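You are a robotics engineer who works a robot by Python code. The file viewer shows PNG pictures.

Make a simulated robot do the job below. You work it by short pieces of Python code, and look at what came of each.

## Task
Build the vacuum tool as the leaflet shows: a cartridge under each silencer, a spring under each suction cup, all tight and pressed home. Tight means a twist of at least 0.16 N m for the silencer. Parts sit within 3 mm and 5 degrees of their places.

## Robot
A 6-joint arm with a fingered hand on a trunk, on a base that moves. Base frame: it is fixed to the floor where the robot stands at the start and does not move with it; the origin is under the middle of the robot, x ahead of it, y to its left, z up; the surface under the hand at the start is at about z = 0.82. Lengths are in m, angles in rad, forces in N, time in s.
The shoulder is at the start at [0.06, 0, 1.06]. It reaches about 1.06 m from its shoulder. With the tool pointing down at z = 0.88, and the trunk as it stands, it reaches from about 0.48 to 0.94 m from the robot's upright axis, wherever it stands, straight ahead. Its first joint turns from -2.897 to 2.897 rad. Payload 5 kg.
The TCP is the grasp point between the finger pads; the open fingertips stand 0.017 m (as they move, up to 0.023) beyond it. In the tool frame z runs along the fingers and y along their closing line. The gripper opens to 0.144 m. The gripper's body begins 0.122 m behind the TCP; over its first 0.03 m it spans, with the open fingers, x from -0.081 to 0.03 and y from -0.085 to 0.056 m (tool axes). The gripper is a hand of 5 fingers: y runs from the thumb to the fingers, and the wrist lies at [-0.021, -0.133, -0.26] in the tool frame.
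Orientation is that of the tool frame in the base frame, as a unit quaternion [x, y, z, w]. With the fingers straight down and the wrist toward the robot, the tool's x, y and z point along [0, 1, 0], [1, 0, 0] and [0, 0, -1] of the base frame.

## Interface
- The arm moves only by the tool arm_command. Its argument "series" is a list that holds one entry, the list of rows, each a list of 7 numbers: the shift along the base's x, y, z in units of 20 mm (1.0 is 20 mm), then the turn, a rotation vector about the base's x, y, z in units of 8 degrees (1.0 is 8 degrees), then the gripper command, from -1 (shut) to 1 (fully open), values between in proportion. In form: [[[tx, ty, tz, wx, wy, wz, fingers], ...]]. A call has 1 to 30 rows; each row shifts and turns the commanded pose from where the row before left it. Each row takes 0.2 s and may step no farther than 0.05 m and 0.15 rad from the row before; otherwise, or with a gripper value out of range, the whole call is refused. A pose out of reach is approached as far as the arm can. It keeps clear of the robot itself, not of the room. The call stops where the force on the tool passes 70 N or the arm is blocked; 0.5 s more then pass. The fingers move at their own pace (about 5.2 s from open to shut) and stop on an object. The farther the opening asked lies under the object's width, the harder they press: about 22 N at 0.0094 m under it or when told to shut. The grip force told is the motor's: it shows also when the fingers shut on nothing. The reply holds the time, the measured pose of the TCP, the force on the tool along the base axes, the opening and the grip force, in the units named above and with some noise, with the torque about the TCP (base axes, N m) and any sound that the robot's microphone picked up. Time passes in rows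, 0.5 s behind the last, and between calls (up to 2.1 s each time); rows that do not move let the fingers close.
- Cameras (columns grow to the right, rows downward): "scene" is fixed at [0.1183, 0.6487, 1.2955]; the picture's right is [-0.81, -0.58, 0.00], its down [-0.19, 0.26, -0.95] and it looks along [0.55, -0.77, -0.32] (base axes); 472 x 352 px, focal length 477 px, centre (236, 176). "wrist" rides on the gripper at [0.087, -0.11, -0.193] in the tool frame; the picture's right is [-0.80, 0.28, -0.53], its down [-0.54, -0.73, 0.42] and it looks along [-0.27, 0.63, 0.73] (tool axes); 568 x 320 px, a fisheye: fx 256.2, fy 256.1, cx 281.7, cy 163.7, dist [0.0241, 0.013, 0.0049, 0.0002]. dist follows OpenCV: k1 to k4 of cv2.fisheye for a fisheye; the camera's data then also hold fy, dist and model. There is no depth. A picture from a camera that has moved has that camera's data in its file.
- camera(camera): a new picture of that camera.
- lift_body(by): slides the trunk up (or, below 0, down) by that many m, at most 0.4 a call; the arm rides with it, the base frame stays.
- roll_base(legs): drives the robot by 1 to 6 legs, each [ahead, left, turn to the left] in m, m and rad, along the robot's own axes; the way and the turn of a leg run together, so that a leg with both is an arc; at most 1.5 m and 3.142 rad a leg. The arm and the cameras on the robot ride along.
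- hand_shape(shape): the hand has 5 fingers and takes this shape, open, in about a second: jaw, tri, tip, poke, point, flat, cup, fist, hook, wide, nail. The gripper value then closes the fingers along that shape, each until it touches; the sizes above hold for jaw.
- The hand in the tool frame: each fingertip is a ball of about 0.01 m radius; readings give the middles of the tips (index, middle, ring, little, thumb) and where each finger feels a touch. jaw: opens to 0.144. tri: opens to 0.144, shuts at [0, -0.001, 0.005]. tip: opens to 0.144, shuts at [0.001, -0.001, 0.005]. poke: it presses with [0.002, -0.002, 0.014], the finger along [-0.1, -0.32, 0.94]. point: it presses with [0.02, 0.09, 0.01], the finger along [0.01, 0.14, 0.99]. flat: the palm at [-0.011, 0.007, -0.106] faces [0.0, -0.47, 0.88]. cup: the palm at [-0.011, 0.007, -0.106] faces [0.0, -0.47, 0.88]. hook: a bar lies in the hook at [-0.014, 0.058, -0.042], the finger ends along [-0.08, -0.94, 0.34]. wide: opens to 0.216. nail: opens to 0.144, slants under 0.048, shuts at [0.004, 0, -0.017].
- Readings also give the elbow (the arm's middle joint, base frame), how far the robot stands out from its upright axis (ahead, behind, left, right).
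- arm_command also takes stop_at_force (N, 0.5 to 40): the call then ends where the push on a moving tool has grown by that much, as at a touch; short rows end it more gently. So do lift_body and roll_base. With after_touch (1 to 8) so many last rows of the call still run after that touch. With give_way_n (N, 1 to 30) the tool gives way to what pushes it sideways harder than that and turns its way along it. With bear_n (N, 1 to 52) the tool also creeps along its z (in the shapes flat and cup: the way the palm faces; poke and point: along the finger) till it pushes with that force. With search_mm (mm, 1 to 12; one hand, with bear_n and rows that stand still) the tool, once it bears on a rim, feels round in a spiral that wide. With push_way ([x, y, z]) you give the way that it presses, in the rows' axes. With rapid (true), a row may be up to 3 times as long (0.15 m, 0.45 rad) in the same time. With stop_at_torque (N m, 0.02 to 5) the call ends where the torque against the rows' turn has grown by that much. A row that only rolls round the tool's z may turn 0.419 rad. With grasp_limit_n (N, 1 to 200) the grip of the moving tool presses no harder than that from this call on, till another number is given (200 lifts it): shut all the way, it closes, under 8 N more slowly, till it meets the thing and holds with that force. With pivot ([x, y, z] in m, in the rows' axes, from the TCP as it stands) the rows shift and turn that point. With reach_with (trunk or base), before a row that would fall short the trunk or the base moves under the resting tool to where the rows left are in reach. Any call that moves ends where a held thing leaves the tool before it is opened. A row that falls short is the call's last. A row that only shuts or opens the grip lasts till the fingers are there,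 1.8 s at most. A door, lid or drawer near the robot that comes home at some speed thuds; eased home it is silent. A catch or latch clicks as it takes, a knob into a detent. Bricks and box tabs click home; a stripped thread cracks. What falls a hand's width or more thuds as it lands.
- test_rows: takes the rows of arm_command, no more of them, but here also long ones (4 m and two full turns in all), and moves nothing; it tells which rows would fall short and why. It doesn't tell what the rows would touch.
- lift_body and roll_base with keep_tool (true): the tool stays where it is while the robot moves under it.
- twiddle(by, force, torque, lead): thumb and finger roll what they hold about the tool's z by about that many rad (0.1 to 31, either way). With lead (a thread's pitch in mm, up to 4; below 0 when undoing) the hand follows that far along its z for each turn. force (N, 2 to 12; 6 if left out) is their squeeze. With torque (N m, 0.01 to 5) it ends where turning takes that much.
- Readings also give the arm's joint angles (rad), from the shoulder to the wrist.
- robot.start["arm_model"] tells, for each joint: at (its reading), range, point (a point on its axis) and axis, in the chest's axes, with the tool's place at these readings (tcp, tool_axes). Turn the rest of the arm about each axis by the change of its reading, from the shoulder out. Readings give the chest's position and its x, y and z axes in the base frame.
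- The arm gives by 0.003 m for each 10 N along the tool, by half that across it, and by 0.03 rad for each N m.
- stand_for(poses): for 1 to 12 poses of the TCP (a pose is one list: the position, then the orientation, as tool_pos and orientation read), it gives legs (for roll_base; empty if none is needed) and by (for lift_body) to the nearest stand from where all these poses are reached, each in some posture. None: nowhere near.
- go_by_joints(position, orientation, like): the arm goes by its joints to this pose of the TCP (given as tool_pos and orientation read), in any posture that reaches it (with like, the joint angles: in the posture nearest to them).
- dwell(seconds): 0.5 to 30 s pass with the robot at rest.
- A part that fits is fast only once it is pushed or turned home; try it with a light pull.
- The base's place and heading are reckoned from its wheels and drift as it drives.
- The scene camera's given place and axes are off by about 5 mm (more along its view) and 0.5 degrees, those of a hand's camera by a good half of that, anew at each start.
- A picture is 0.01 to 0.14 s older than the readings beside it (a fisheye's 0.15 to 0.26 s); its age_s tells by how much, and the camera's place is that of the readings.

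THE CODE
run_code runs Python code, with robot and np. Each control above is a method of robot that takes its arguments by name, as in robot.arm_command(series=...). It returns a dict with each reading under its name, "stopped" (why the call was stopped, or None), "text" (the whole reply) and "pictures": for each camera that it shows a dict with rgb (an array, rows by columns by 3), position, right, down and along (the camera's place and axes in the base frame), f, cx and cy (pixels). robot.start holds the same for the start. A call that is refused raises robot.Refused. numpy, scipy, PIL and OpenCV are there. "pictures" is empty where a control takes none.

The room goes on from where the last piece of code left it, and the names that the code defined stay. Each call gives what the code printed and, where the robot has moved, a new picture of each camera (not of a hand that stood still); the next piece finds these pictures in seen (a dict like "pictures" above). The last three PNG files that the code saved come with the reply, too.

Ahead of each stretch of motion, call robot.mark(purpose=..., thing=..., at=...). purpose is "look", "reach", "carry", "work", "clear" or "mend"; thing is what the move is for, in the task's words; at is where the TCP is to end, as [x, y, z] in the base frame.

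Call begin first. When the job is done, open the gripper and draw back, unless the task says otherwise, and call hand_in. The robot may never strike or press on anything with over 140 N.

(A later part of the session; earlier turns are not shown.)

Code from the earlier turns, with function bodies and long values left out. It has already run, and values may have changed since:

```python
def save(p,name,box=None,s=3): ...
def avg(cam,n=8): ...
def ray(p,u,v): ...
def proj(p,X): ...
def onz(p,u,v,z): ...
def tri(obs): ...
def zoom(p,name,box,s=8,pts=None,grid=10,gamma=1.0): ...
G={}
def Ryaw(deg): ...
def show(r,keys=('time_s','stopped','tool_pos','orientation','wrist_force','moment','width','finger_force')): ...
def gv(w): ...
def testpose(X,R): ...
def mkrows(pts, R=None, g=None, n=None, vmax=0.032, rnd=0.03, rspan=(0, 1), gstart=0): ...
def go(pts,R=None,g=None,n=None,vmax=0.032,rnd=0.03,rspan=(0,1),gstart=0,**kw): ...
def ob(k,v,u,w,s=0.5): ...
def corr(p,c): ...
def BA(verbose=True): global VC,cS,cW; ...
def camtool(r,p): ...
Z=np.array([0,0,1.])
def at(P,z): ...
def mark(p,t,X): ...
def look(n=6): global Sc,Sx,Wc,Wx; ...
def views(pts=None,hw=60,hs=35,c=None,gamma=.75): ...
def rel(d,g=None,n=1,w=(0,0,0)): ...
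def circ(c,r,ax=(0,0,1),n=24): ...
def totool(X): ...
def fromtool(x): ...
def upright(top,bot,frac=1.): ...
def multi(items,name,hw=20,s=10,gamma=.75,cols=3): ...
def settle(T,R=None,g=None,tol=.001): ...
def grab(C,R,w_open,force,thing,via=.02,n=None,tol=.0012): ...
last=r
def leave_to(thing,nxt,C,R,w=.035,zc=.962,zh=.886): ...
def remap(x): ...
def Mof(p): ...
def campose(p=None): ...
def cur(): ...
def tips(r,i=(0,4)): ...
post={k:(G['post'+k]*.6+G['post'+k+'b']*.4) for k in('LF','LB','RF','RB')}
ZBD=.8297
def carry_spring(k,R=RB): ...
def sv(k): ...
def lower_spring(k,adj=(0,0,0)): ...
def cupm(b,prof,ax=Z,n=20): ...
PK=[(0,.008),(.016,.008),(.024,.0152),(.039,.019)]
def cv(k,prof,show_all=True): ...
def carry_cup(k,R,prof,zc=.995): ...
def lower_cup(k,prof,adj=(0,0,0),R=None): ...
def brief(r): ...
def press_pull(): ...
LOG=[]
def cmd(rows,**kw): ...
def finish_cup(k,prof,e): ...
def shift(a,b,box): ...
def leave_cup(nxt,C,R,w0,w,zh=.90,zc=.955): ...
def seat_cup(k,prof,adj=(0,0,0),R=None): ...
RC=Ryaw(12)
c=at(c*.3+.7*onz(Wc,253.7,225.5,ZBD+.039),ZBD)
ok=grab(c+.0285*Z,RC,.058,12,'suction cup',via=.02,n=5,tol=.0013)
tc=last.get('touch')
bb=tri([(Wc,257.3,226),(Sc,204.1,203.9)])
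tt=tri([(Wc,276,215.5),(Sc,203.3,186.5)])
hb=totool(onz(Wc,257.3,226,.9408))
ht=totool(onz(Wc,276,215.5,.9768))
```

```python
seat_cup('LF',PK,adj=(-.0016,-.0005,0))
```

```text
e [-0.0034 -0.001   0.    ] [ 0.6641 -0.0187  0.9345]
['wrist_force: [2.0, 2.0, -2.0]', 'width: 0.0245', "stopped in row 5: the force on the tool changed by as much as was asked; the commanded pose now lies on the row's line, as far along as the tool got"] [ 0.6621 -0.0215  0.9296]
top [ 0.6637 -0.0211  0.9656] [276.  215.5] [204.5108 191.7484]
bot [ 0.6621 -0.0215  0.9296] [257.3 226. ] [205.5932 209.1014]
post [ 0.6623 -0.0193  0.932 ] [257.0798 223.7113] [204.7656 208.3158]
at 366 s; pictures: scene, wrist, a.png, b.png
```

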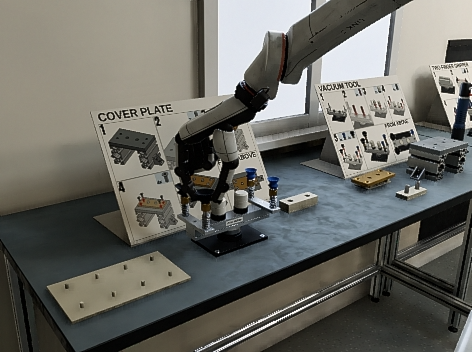

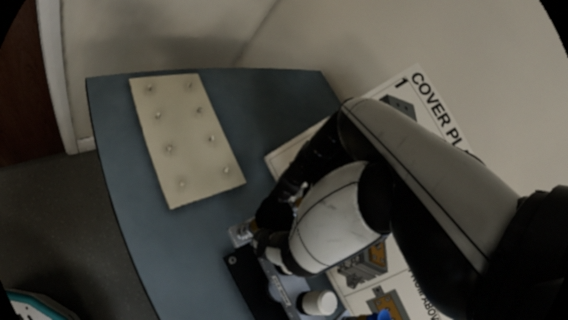

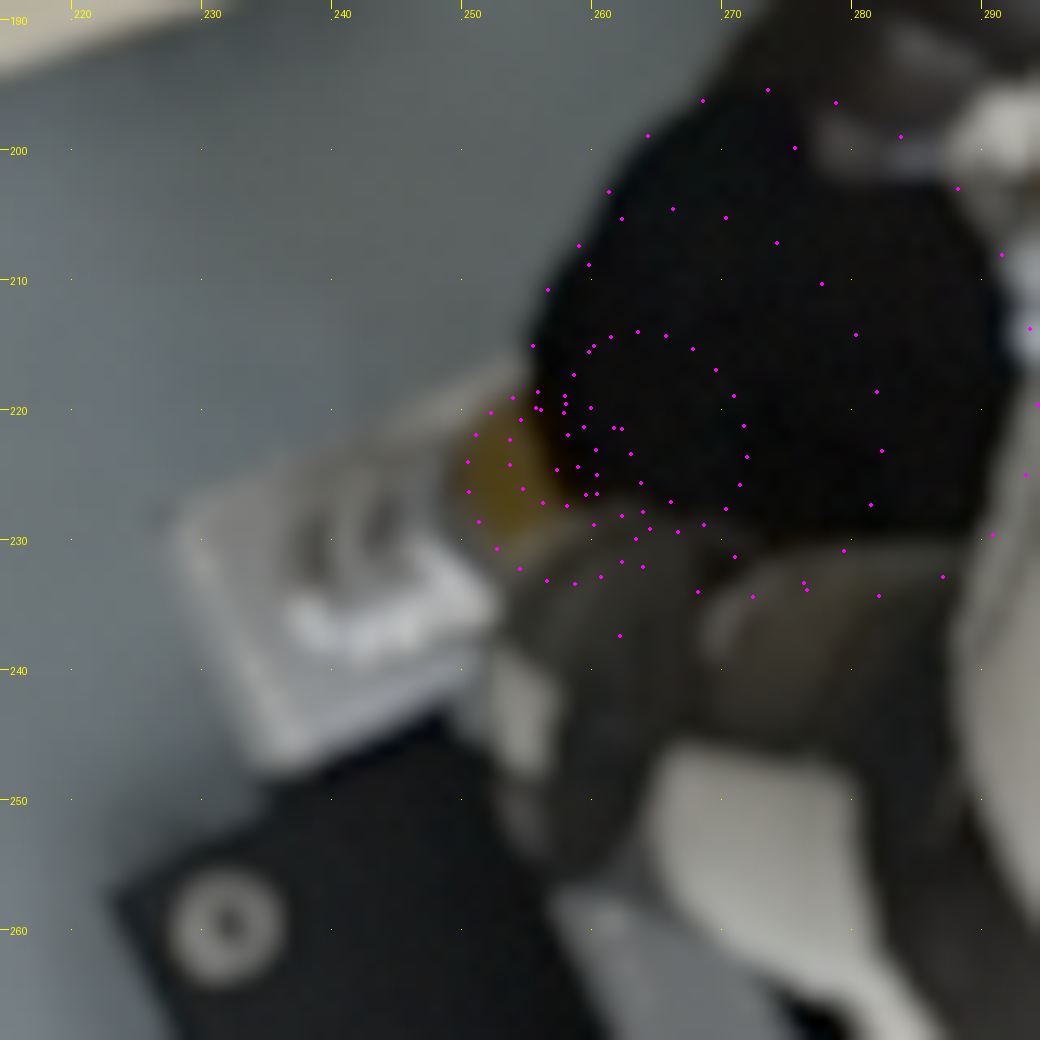

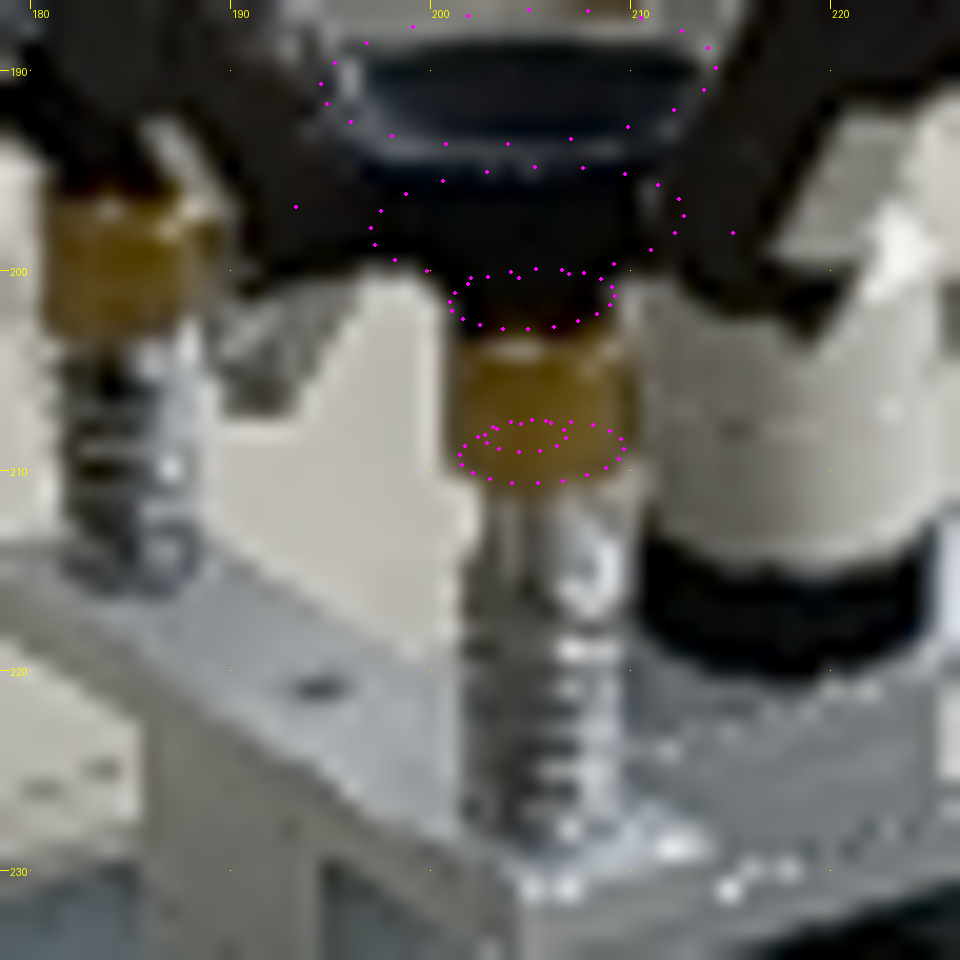

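```python
r=robot.dwell(seconds=0.6); print(r['text'])
look(4); print(fromtool(hb))
```

```text
time_s: 366.4
tool_pos: [0.6647, -0.0189, 0.9595]
orientation: [0.561, 0.828, 0.002, 0.001]
wrist_force: [3.0, 0.2, -1.4]
mean force: [2.65, 1.31, -1.78]
moment: [0.04, -0.01, -0.03]
width: 0.0245
finger_force: 12.2
shape: tip
fingertips: [[-0.0003, 0.0215, 0.0062], [-0.0122, -0.0027, -0.0827], [-0.0356, -0.006, -0.0927], [-0.0515, -0.0086, -0.0997], [0.0004, -0.023, 0.004]]
touch: [[-0.0002, 0.0179, 0.0024], -, -, -, [0.0003, -0.0185, -0.0026]]
joint angles: [0.183, 0.236, 0.0, 1.871, 0.489, 0.649, -1.208]
elbow: [0.1779, -0.0209, 1.3969]
trunk travel left (down, up): [-0.469, 0.121]
robot x, y, heading: [-0.0023, 0.0012, 0.005]
stands out: [0.733, 0.319, 0.319, 0.319]
chest position: [0.0025, 0.0003, 1.0599]
chest axes: [[1.0, 0.0, -0.0014], [0.0, 1.0, -0.0003], [0.0014, 0.0003, 1.0]]
[ 0.6619 -0.0216  0.9297]
at 366 s; pictures: scene, wrist
```

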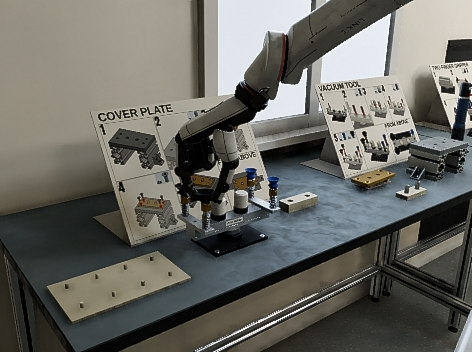

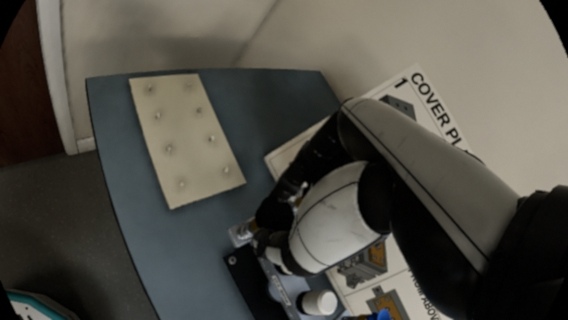

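```python
mark('carry','suction cup',cur()[0]-.007*Z)
finish_cup('LF',PK,np.array([.0008,.0006,0])/.6)
```

```text
['wrist_force: [0.5, 0.1, -0.7]', 'width: 0.0244'] [ 0.6613 -0.0208  0.9232]
>> ['heard: snap'] 369.6
['wrist_force: [-0.9, 0.2, 0.9]', 'width: 0.0246', 'heard: snap', "stopped in row 6: the force on the tool changed by as much as was asked; the commanded pose now lies on the row's line, as far along as the tool got"] [ 0.6619 -0.0215  0.9201]
['wrist_force: [-0.4, 0.6, -2.6]', 'mean force: [-0.46, -0.07, -2.42]', 'width: 0.0245'] [ 0.6617 -0.0213  0.9203]
top [ 0.6633 -0.0208  0.9563] [276.  215.5] [204.6418 196.3515]
bot [ 0.6617 -0.0213  0.9203] [257.3 226. ] [205.7153 213.5983]
post [ 0.6623 -0.0193  0.932 ] [261.7884 221.4664] [204.7656 208.3158]
at 371 s; pictures: scene, wrist, a.png, b.png
```

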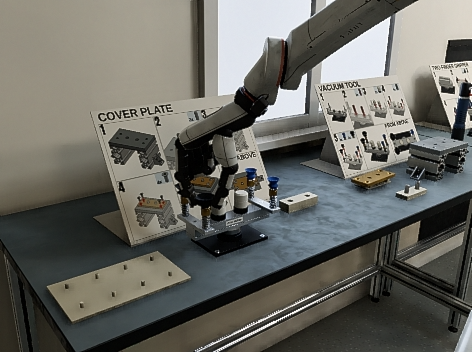

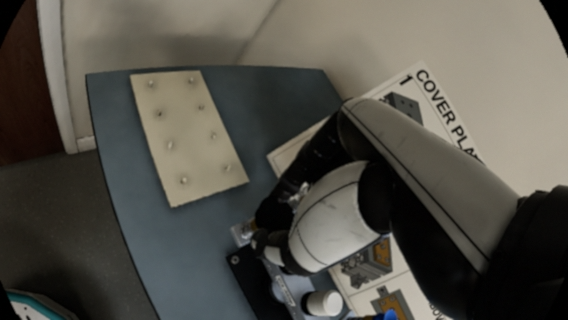

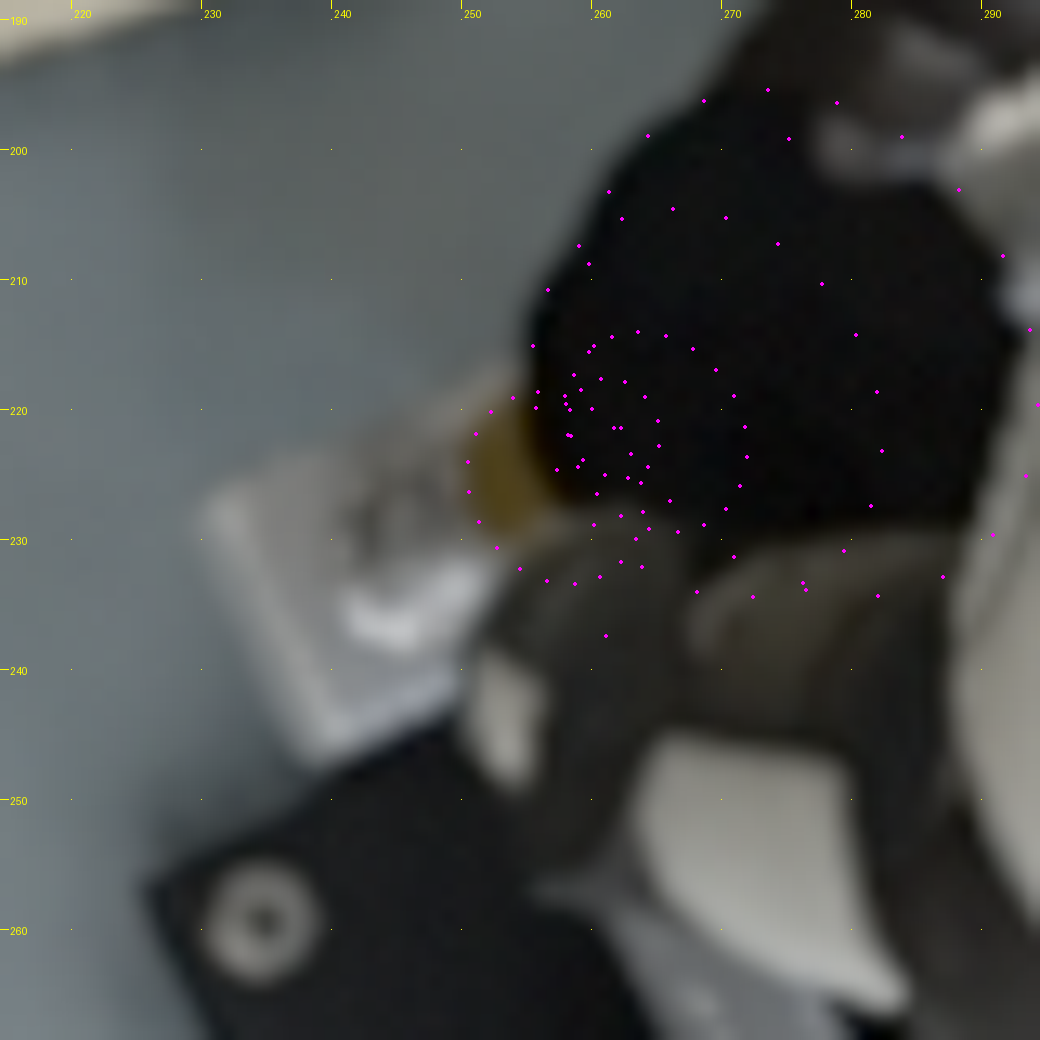

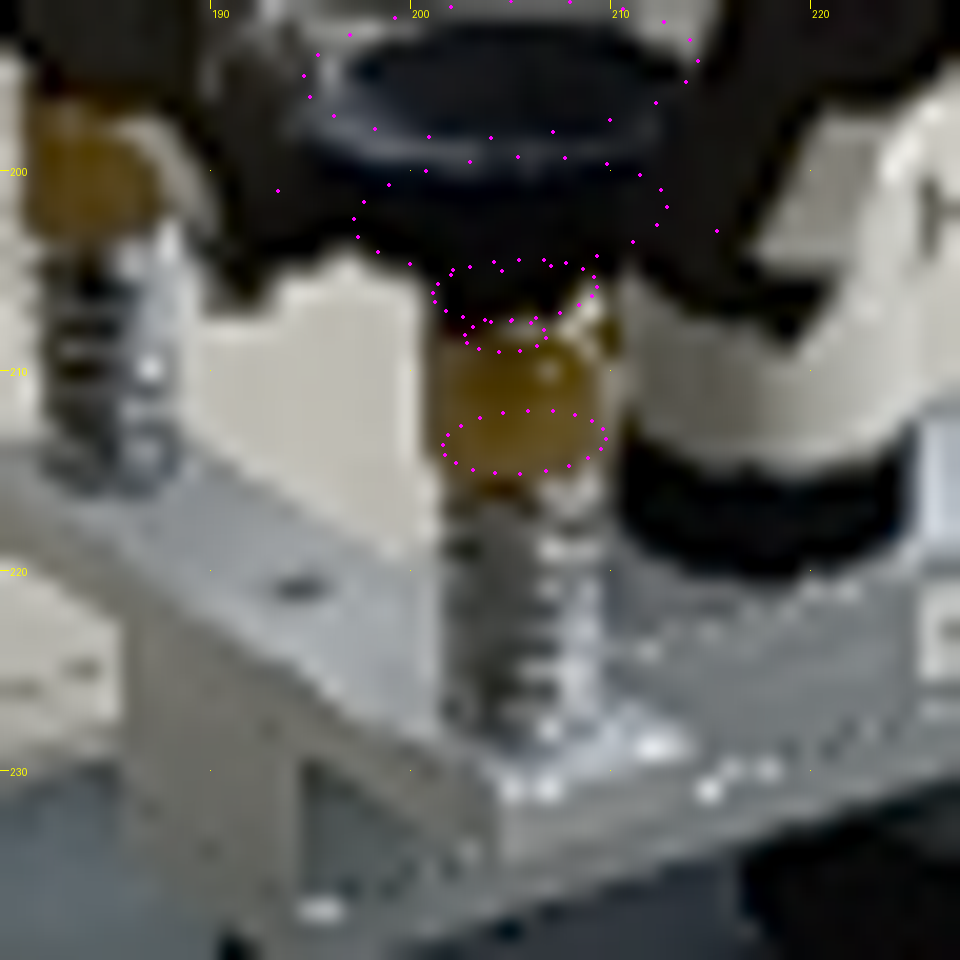

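```python
p,R=cur()
T=np.array([0.60,-0.06,1.08])
mark('clear','suction cup',T)
r=cmd(rel([0,0,0],gv(.058)));brief(r)
print(r['text'])
```

```text
['wrist_force: [-0.6, 0.4, 0.2]', 'mean force: [-0.11, -0.3, -0.79]', 'width: 0.0581'] [ 0.6615 -0.0204  0.9211]
time_s: 372.3
tool_pos: [0.6645, -0.0195, 0.9495]
orientation: [0.561, 0.828, 0.002, 0.002]
wrist_force: [-0.6, 0.4, 0.2]
mean force: [-0.11, -0.3, -0.79]
moment: [-0.01, 0.01, -0.01]
width: 0.0581
finger_force: 0.1
shape: tip
fingertips: [[0.0001, 0.0389, 0.0057], [-0.0119, -0.0055, -0.0676], [-0.0351, -0.0097, -0.0791], [-0.0518, -0.0123, -0.0903], [-0.0003, -0.0402, 0.0042]]
joint angles: [0.182, 0.25, 0.0, 1.878, 0.511, 0.632, -1.225]
elbow: [0.184, -0.0234, 1.3944]
joints allow a turn about the tool's z of: [0.175, -1.571]
trunk travel left (down, up): [-0.47, 0.12]
robot x, y, heading: [-0.0023, 0.0012, 0.005]
stands out: [0.733, 0.319, 0.319, 0.319]
chest position: [0.0022, 0.0002, 1.0599]
chest axes: [[1.0, 0.0, -0.0011], [0.0, 1.0, -0.0002], [0.0011, 0.0002, 1.0]]
at 372 s; pictures: scene, wrist
```

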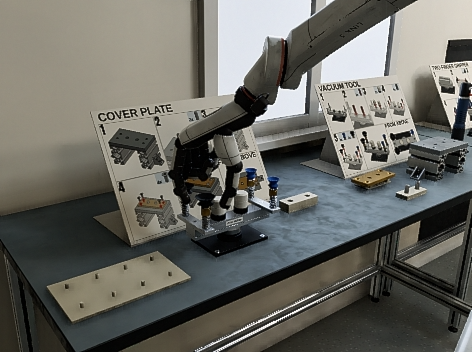

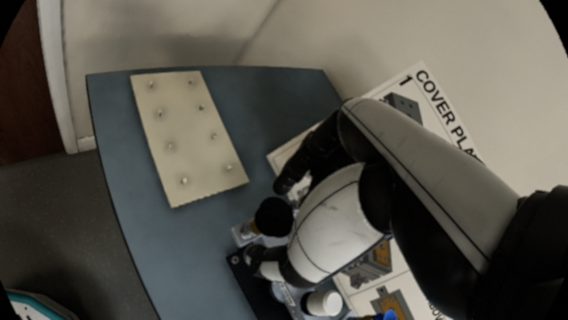

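```python
p,R=cur()
T=np.array([0.625,-0.04,1.08])
rows=mkrows([at(p,1.03),T],None,rnd=0.025)
tr=robot.test_rows(series=[rows]);print(tr['text'])
if 'short' not in tr['text'] or 'no row' in tr['text'].lower() or 'none' in tr['text'].lower():
    mark('clear','suction cup',T)
    r=cmd(rows);print(r['text'])
    look(8)
    zoom(Sc,'a.png',(160,155,300,265),s=8,grid=0,gamma=.7)
    zoom(Sc,'b.png',(310,70,430,180),s=9,grid=0,gamma=.9)
```

```text
every row is in reach
fingertips at the last pose, as now bent (base frame): [[0.661, -0.025, 1.073], [0.624, -0.053, 1.147], [0.628, -0.076, 1.158], [0.633, -0.093, 1.169], [0.588, -0.055, 1.075]]
time_s: 374.6
tool_pos: [0.6249, -0.0383, 1.0798]
orientation: [0.561, 0.828, 0.002, 0.002]
wrist_force: [-0.1, 0.0, -0.1]
moment: [0.0, -0.03, 0.01]
width: 0.0581
finger_force: 0.1
shape: tip
fingertips: [[0.0001, 0.0389, 0.0057], [-0.0119, -0.0055, -0.0676], [-0.0351, -0.01, -0.0788], [-0.0515, -0.0118, -0.0883], [-0.0003, -0.0402, 0.0042]]
joint angles: [0.241, 0.044, 0.0, 1.799, 0.258, 0.946, -1.136]
elbow: [0.1114, -0.0111, 1.4131]
joints allow a turn about the tool's z of: [2.793, -1.396]
trunk travel left (down, up): [-0.47, 0.12]
robot x, y, heading: [-0.0023, 0.0012, 0.005]
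stands out: [0.694, 0.319, 0.319, 0.319]
chest position: [0.002, 0.0002, 1.0599]
chest axes: [[1.0, 0.0, -0.0008], [0.0, 1.0, -0.0002], [0.0008, 0.0002, 1.0]]
at 375 s; pictures: scene, wrist, a.png, b.png
```

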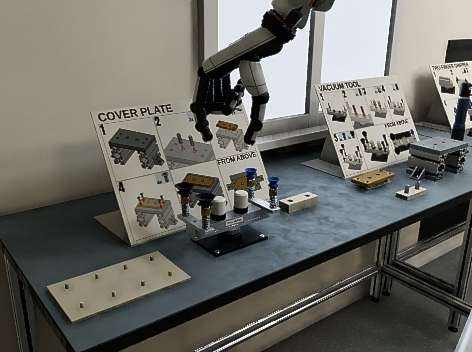

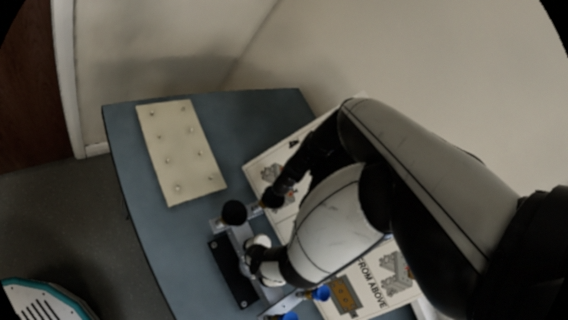

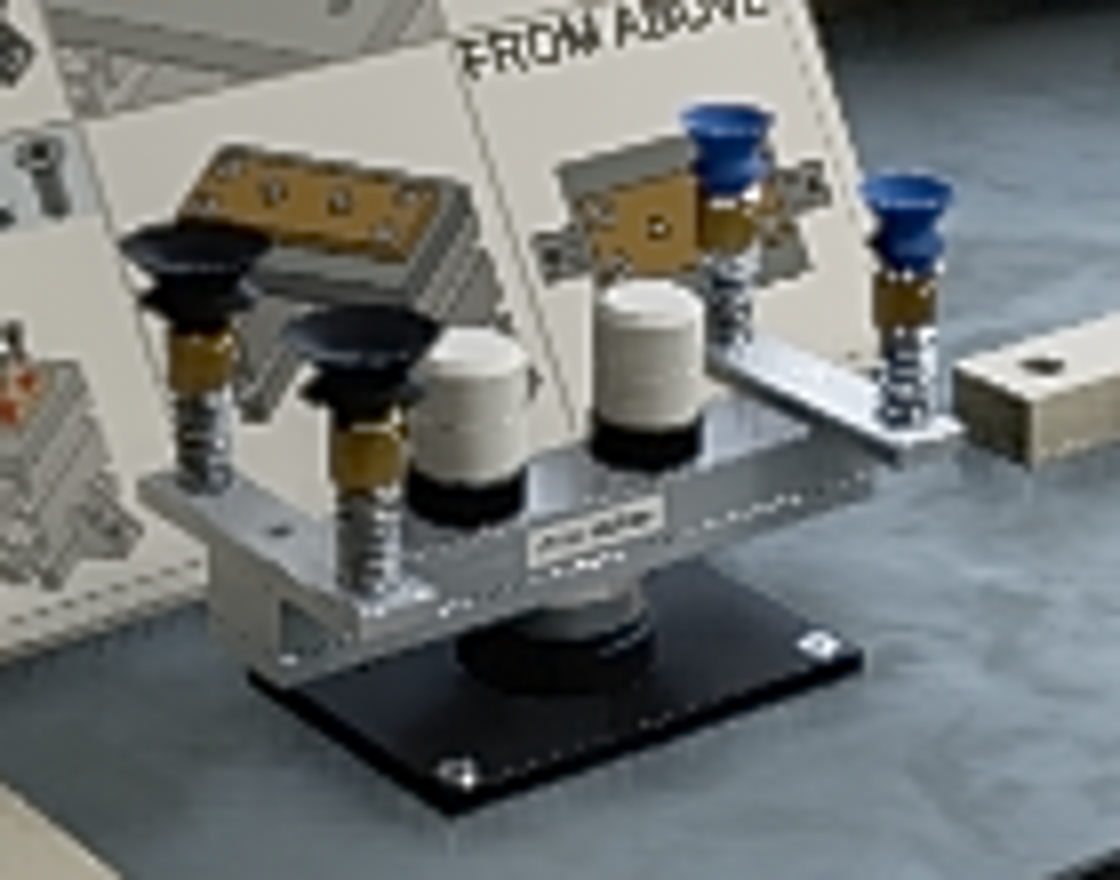

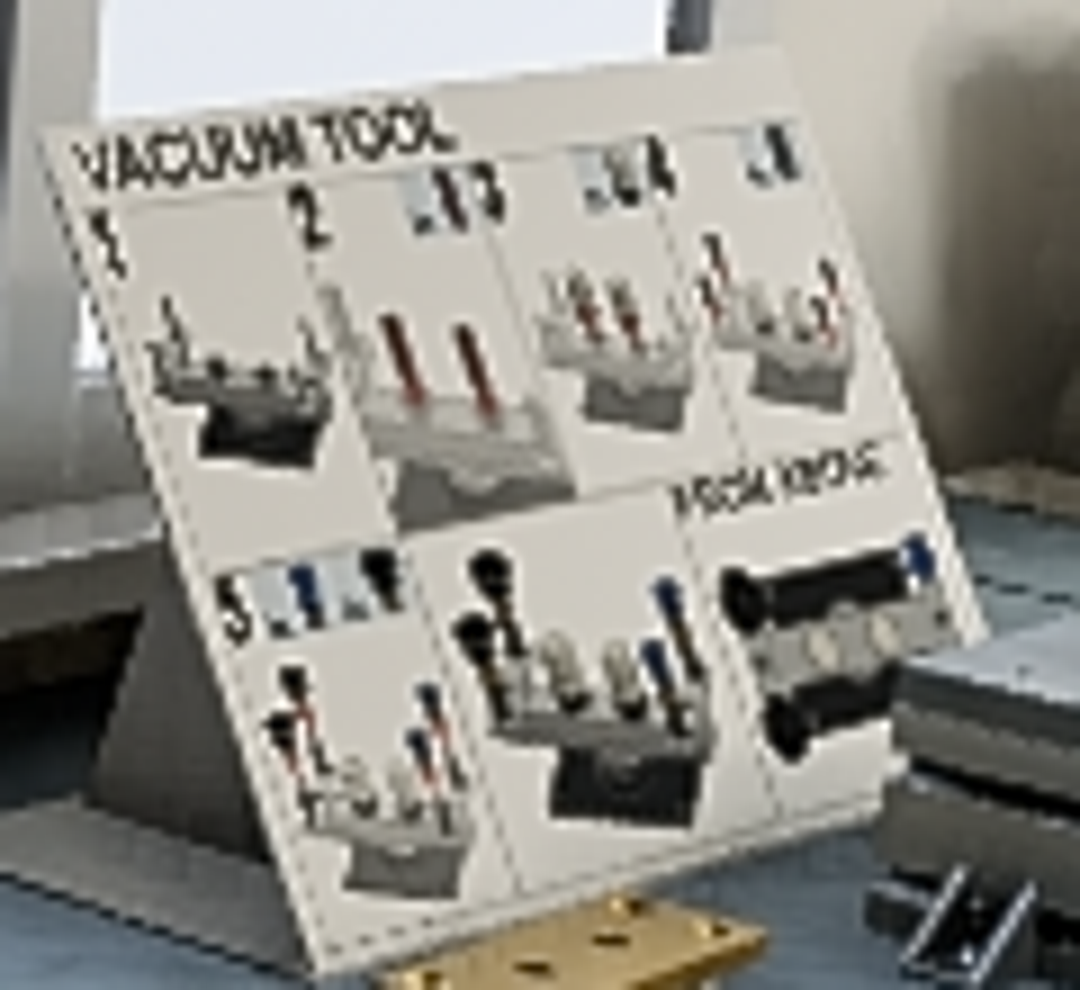

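```python
pts=[]
for k in post:
    for q in circ(at(post[k],.919),.008,n=16): pts.append(proj(Sc,q))
zoom(Sc,'a.png',(170,160,290,240),s=10,grid=0,gamma=.7,pts=pts)
print([ (t.split('\n')[0],[l for l in t.split('\n') if l.startswith('heard')]) for t in LOG if 'heard' in t])
```

```text
[('time_s: 323.1', ['heard: snap']), ('time_s: 348.6', ['heard: snap']), ('time_s: 369.6', ['heard: snap'])]
at 375 s; pictures: a.png
```

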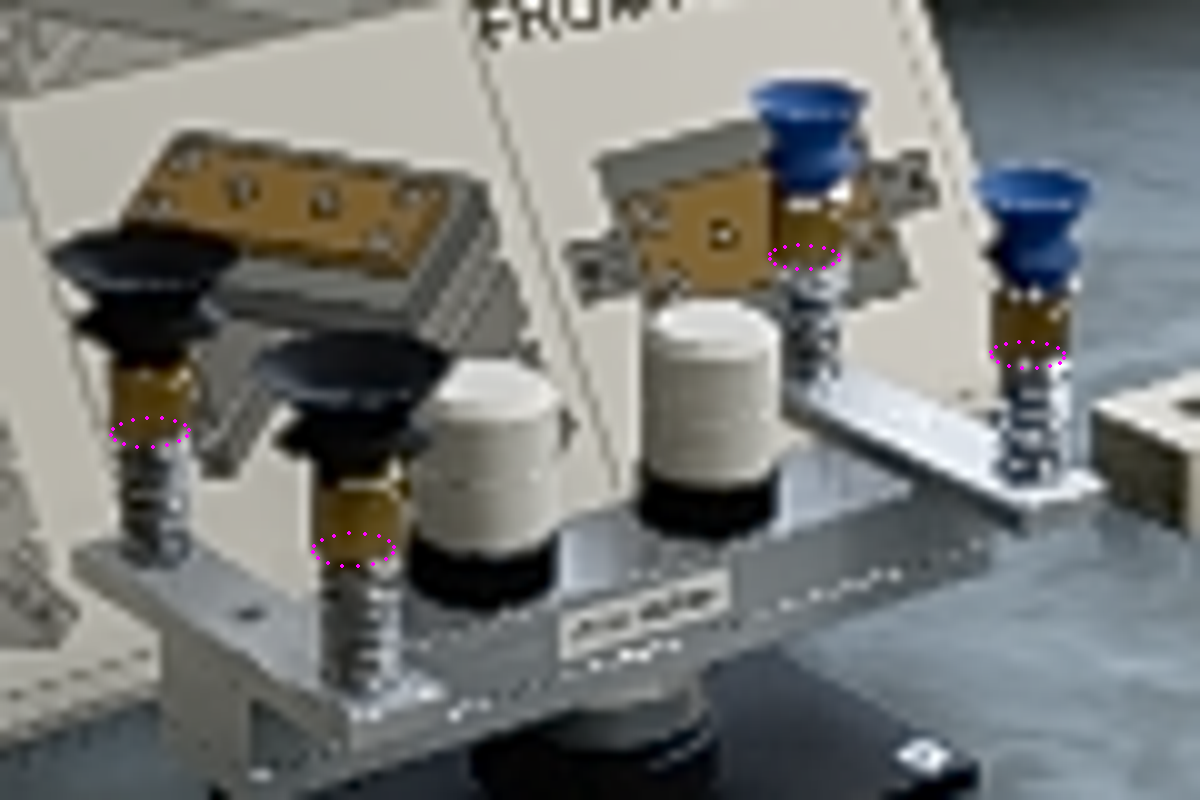

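Request:
hand_in()

```text
Handed in.
```

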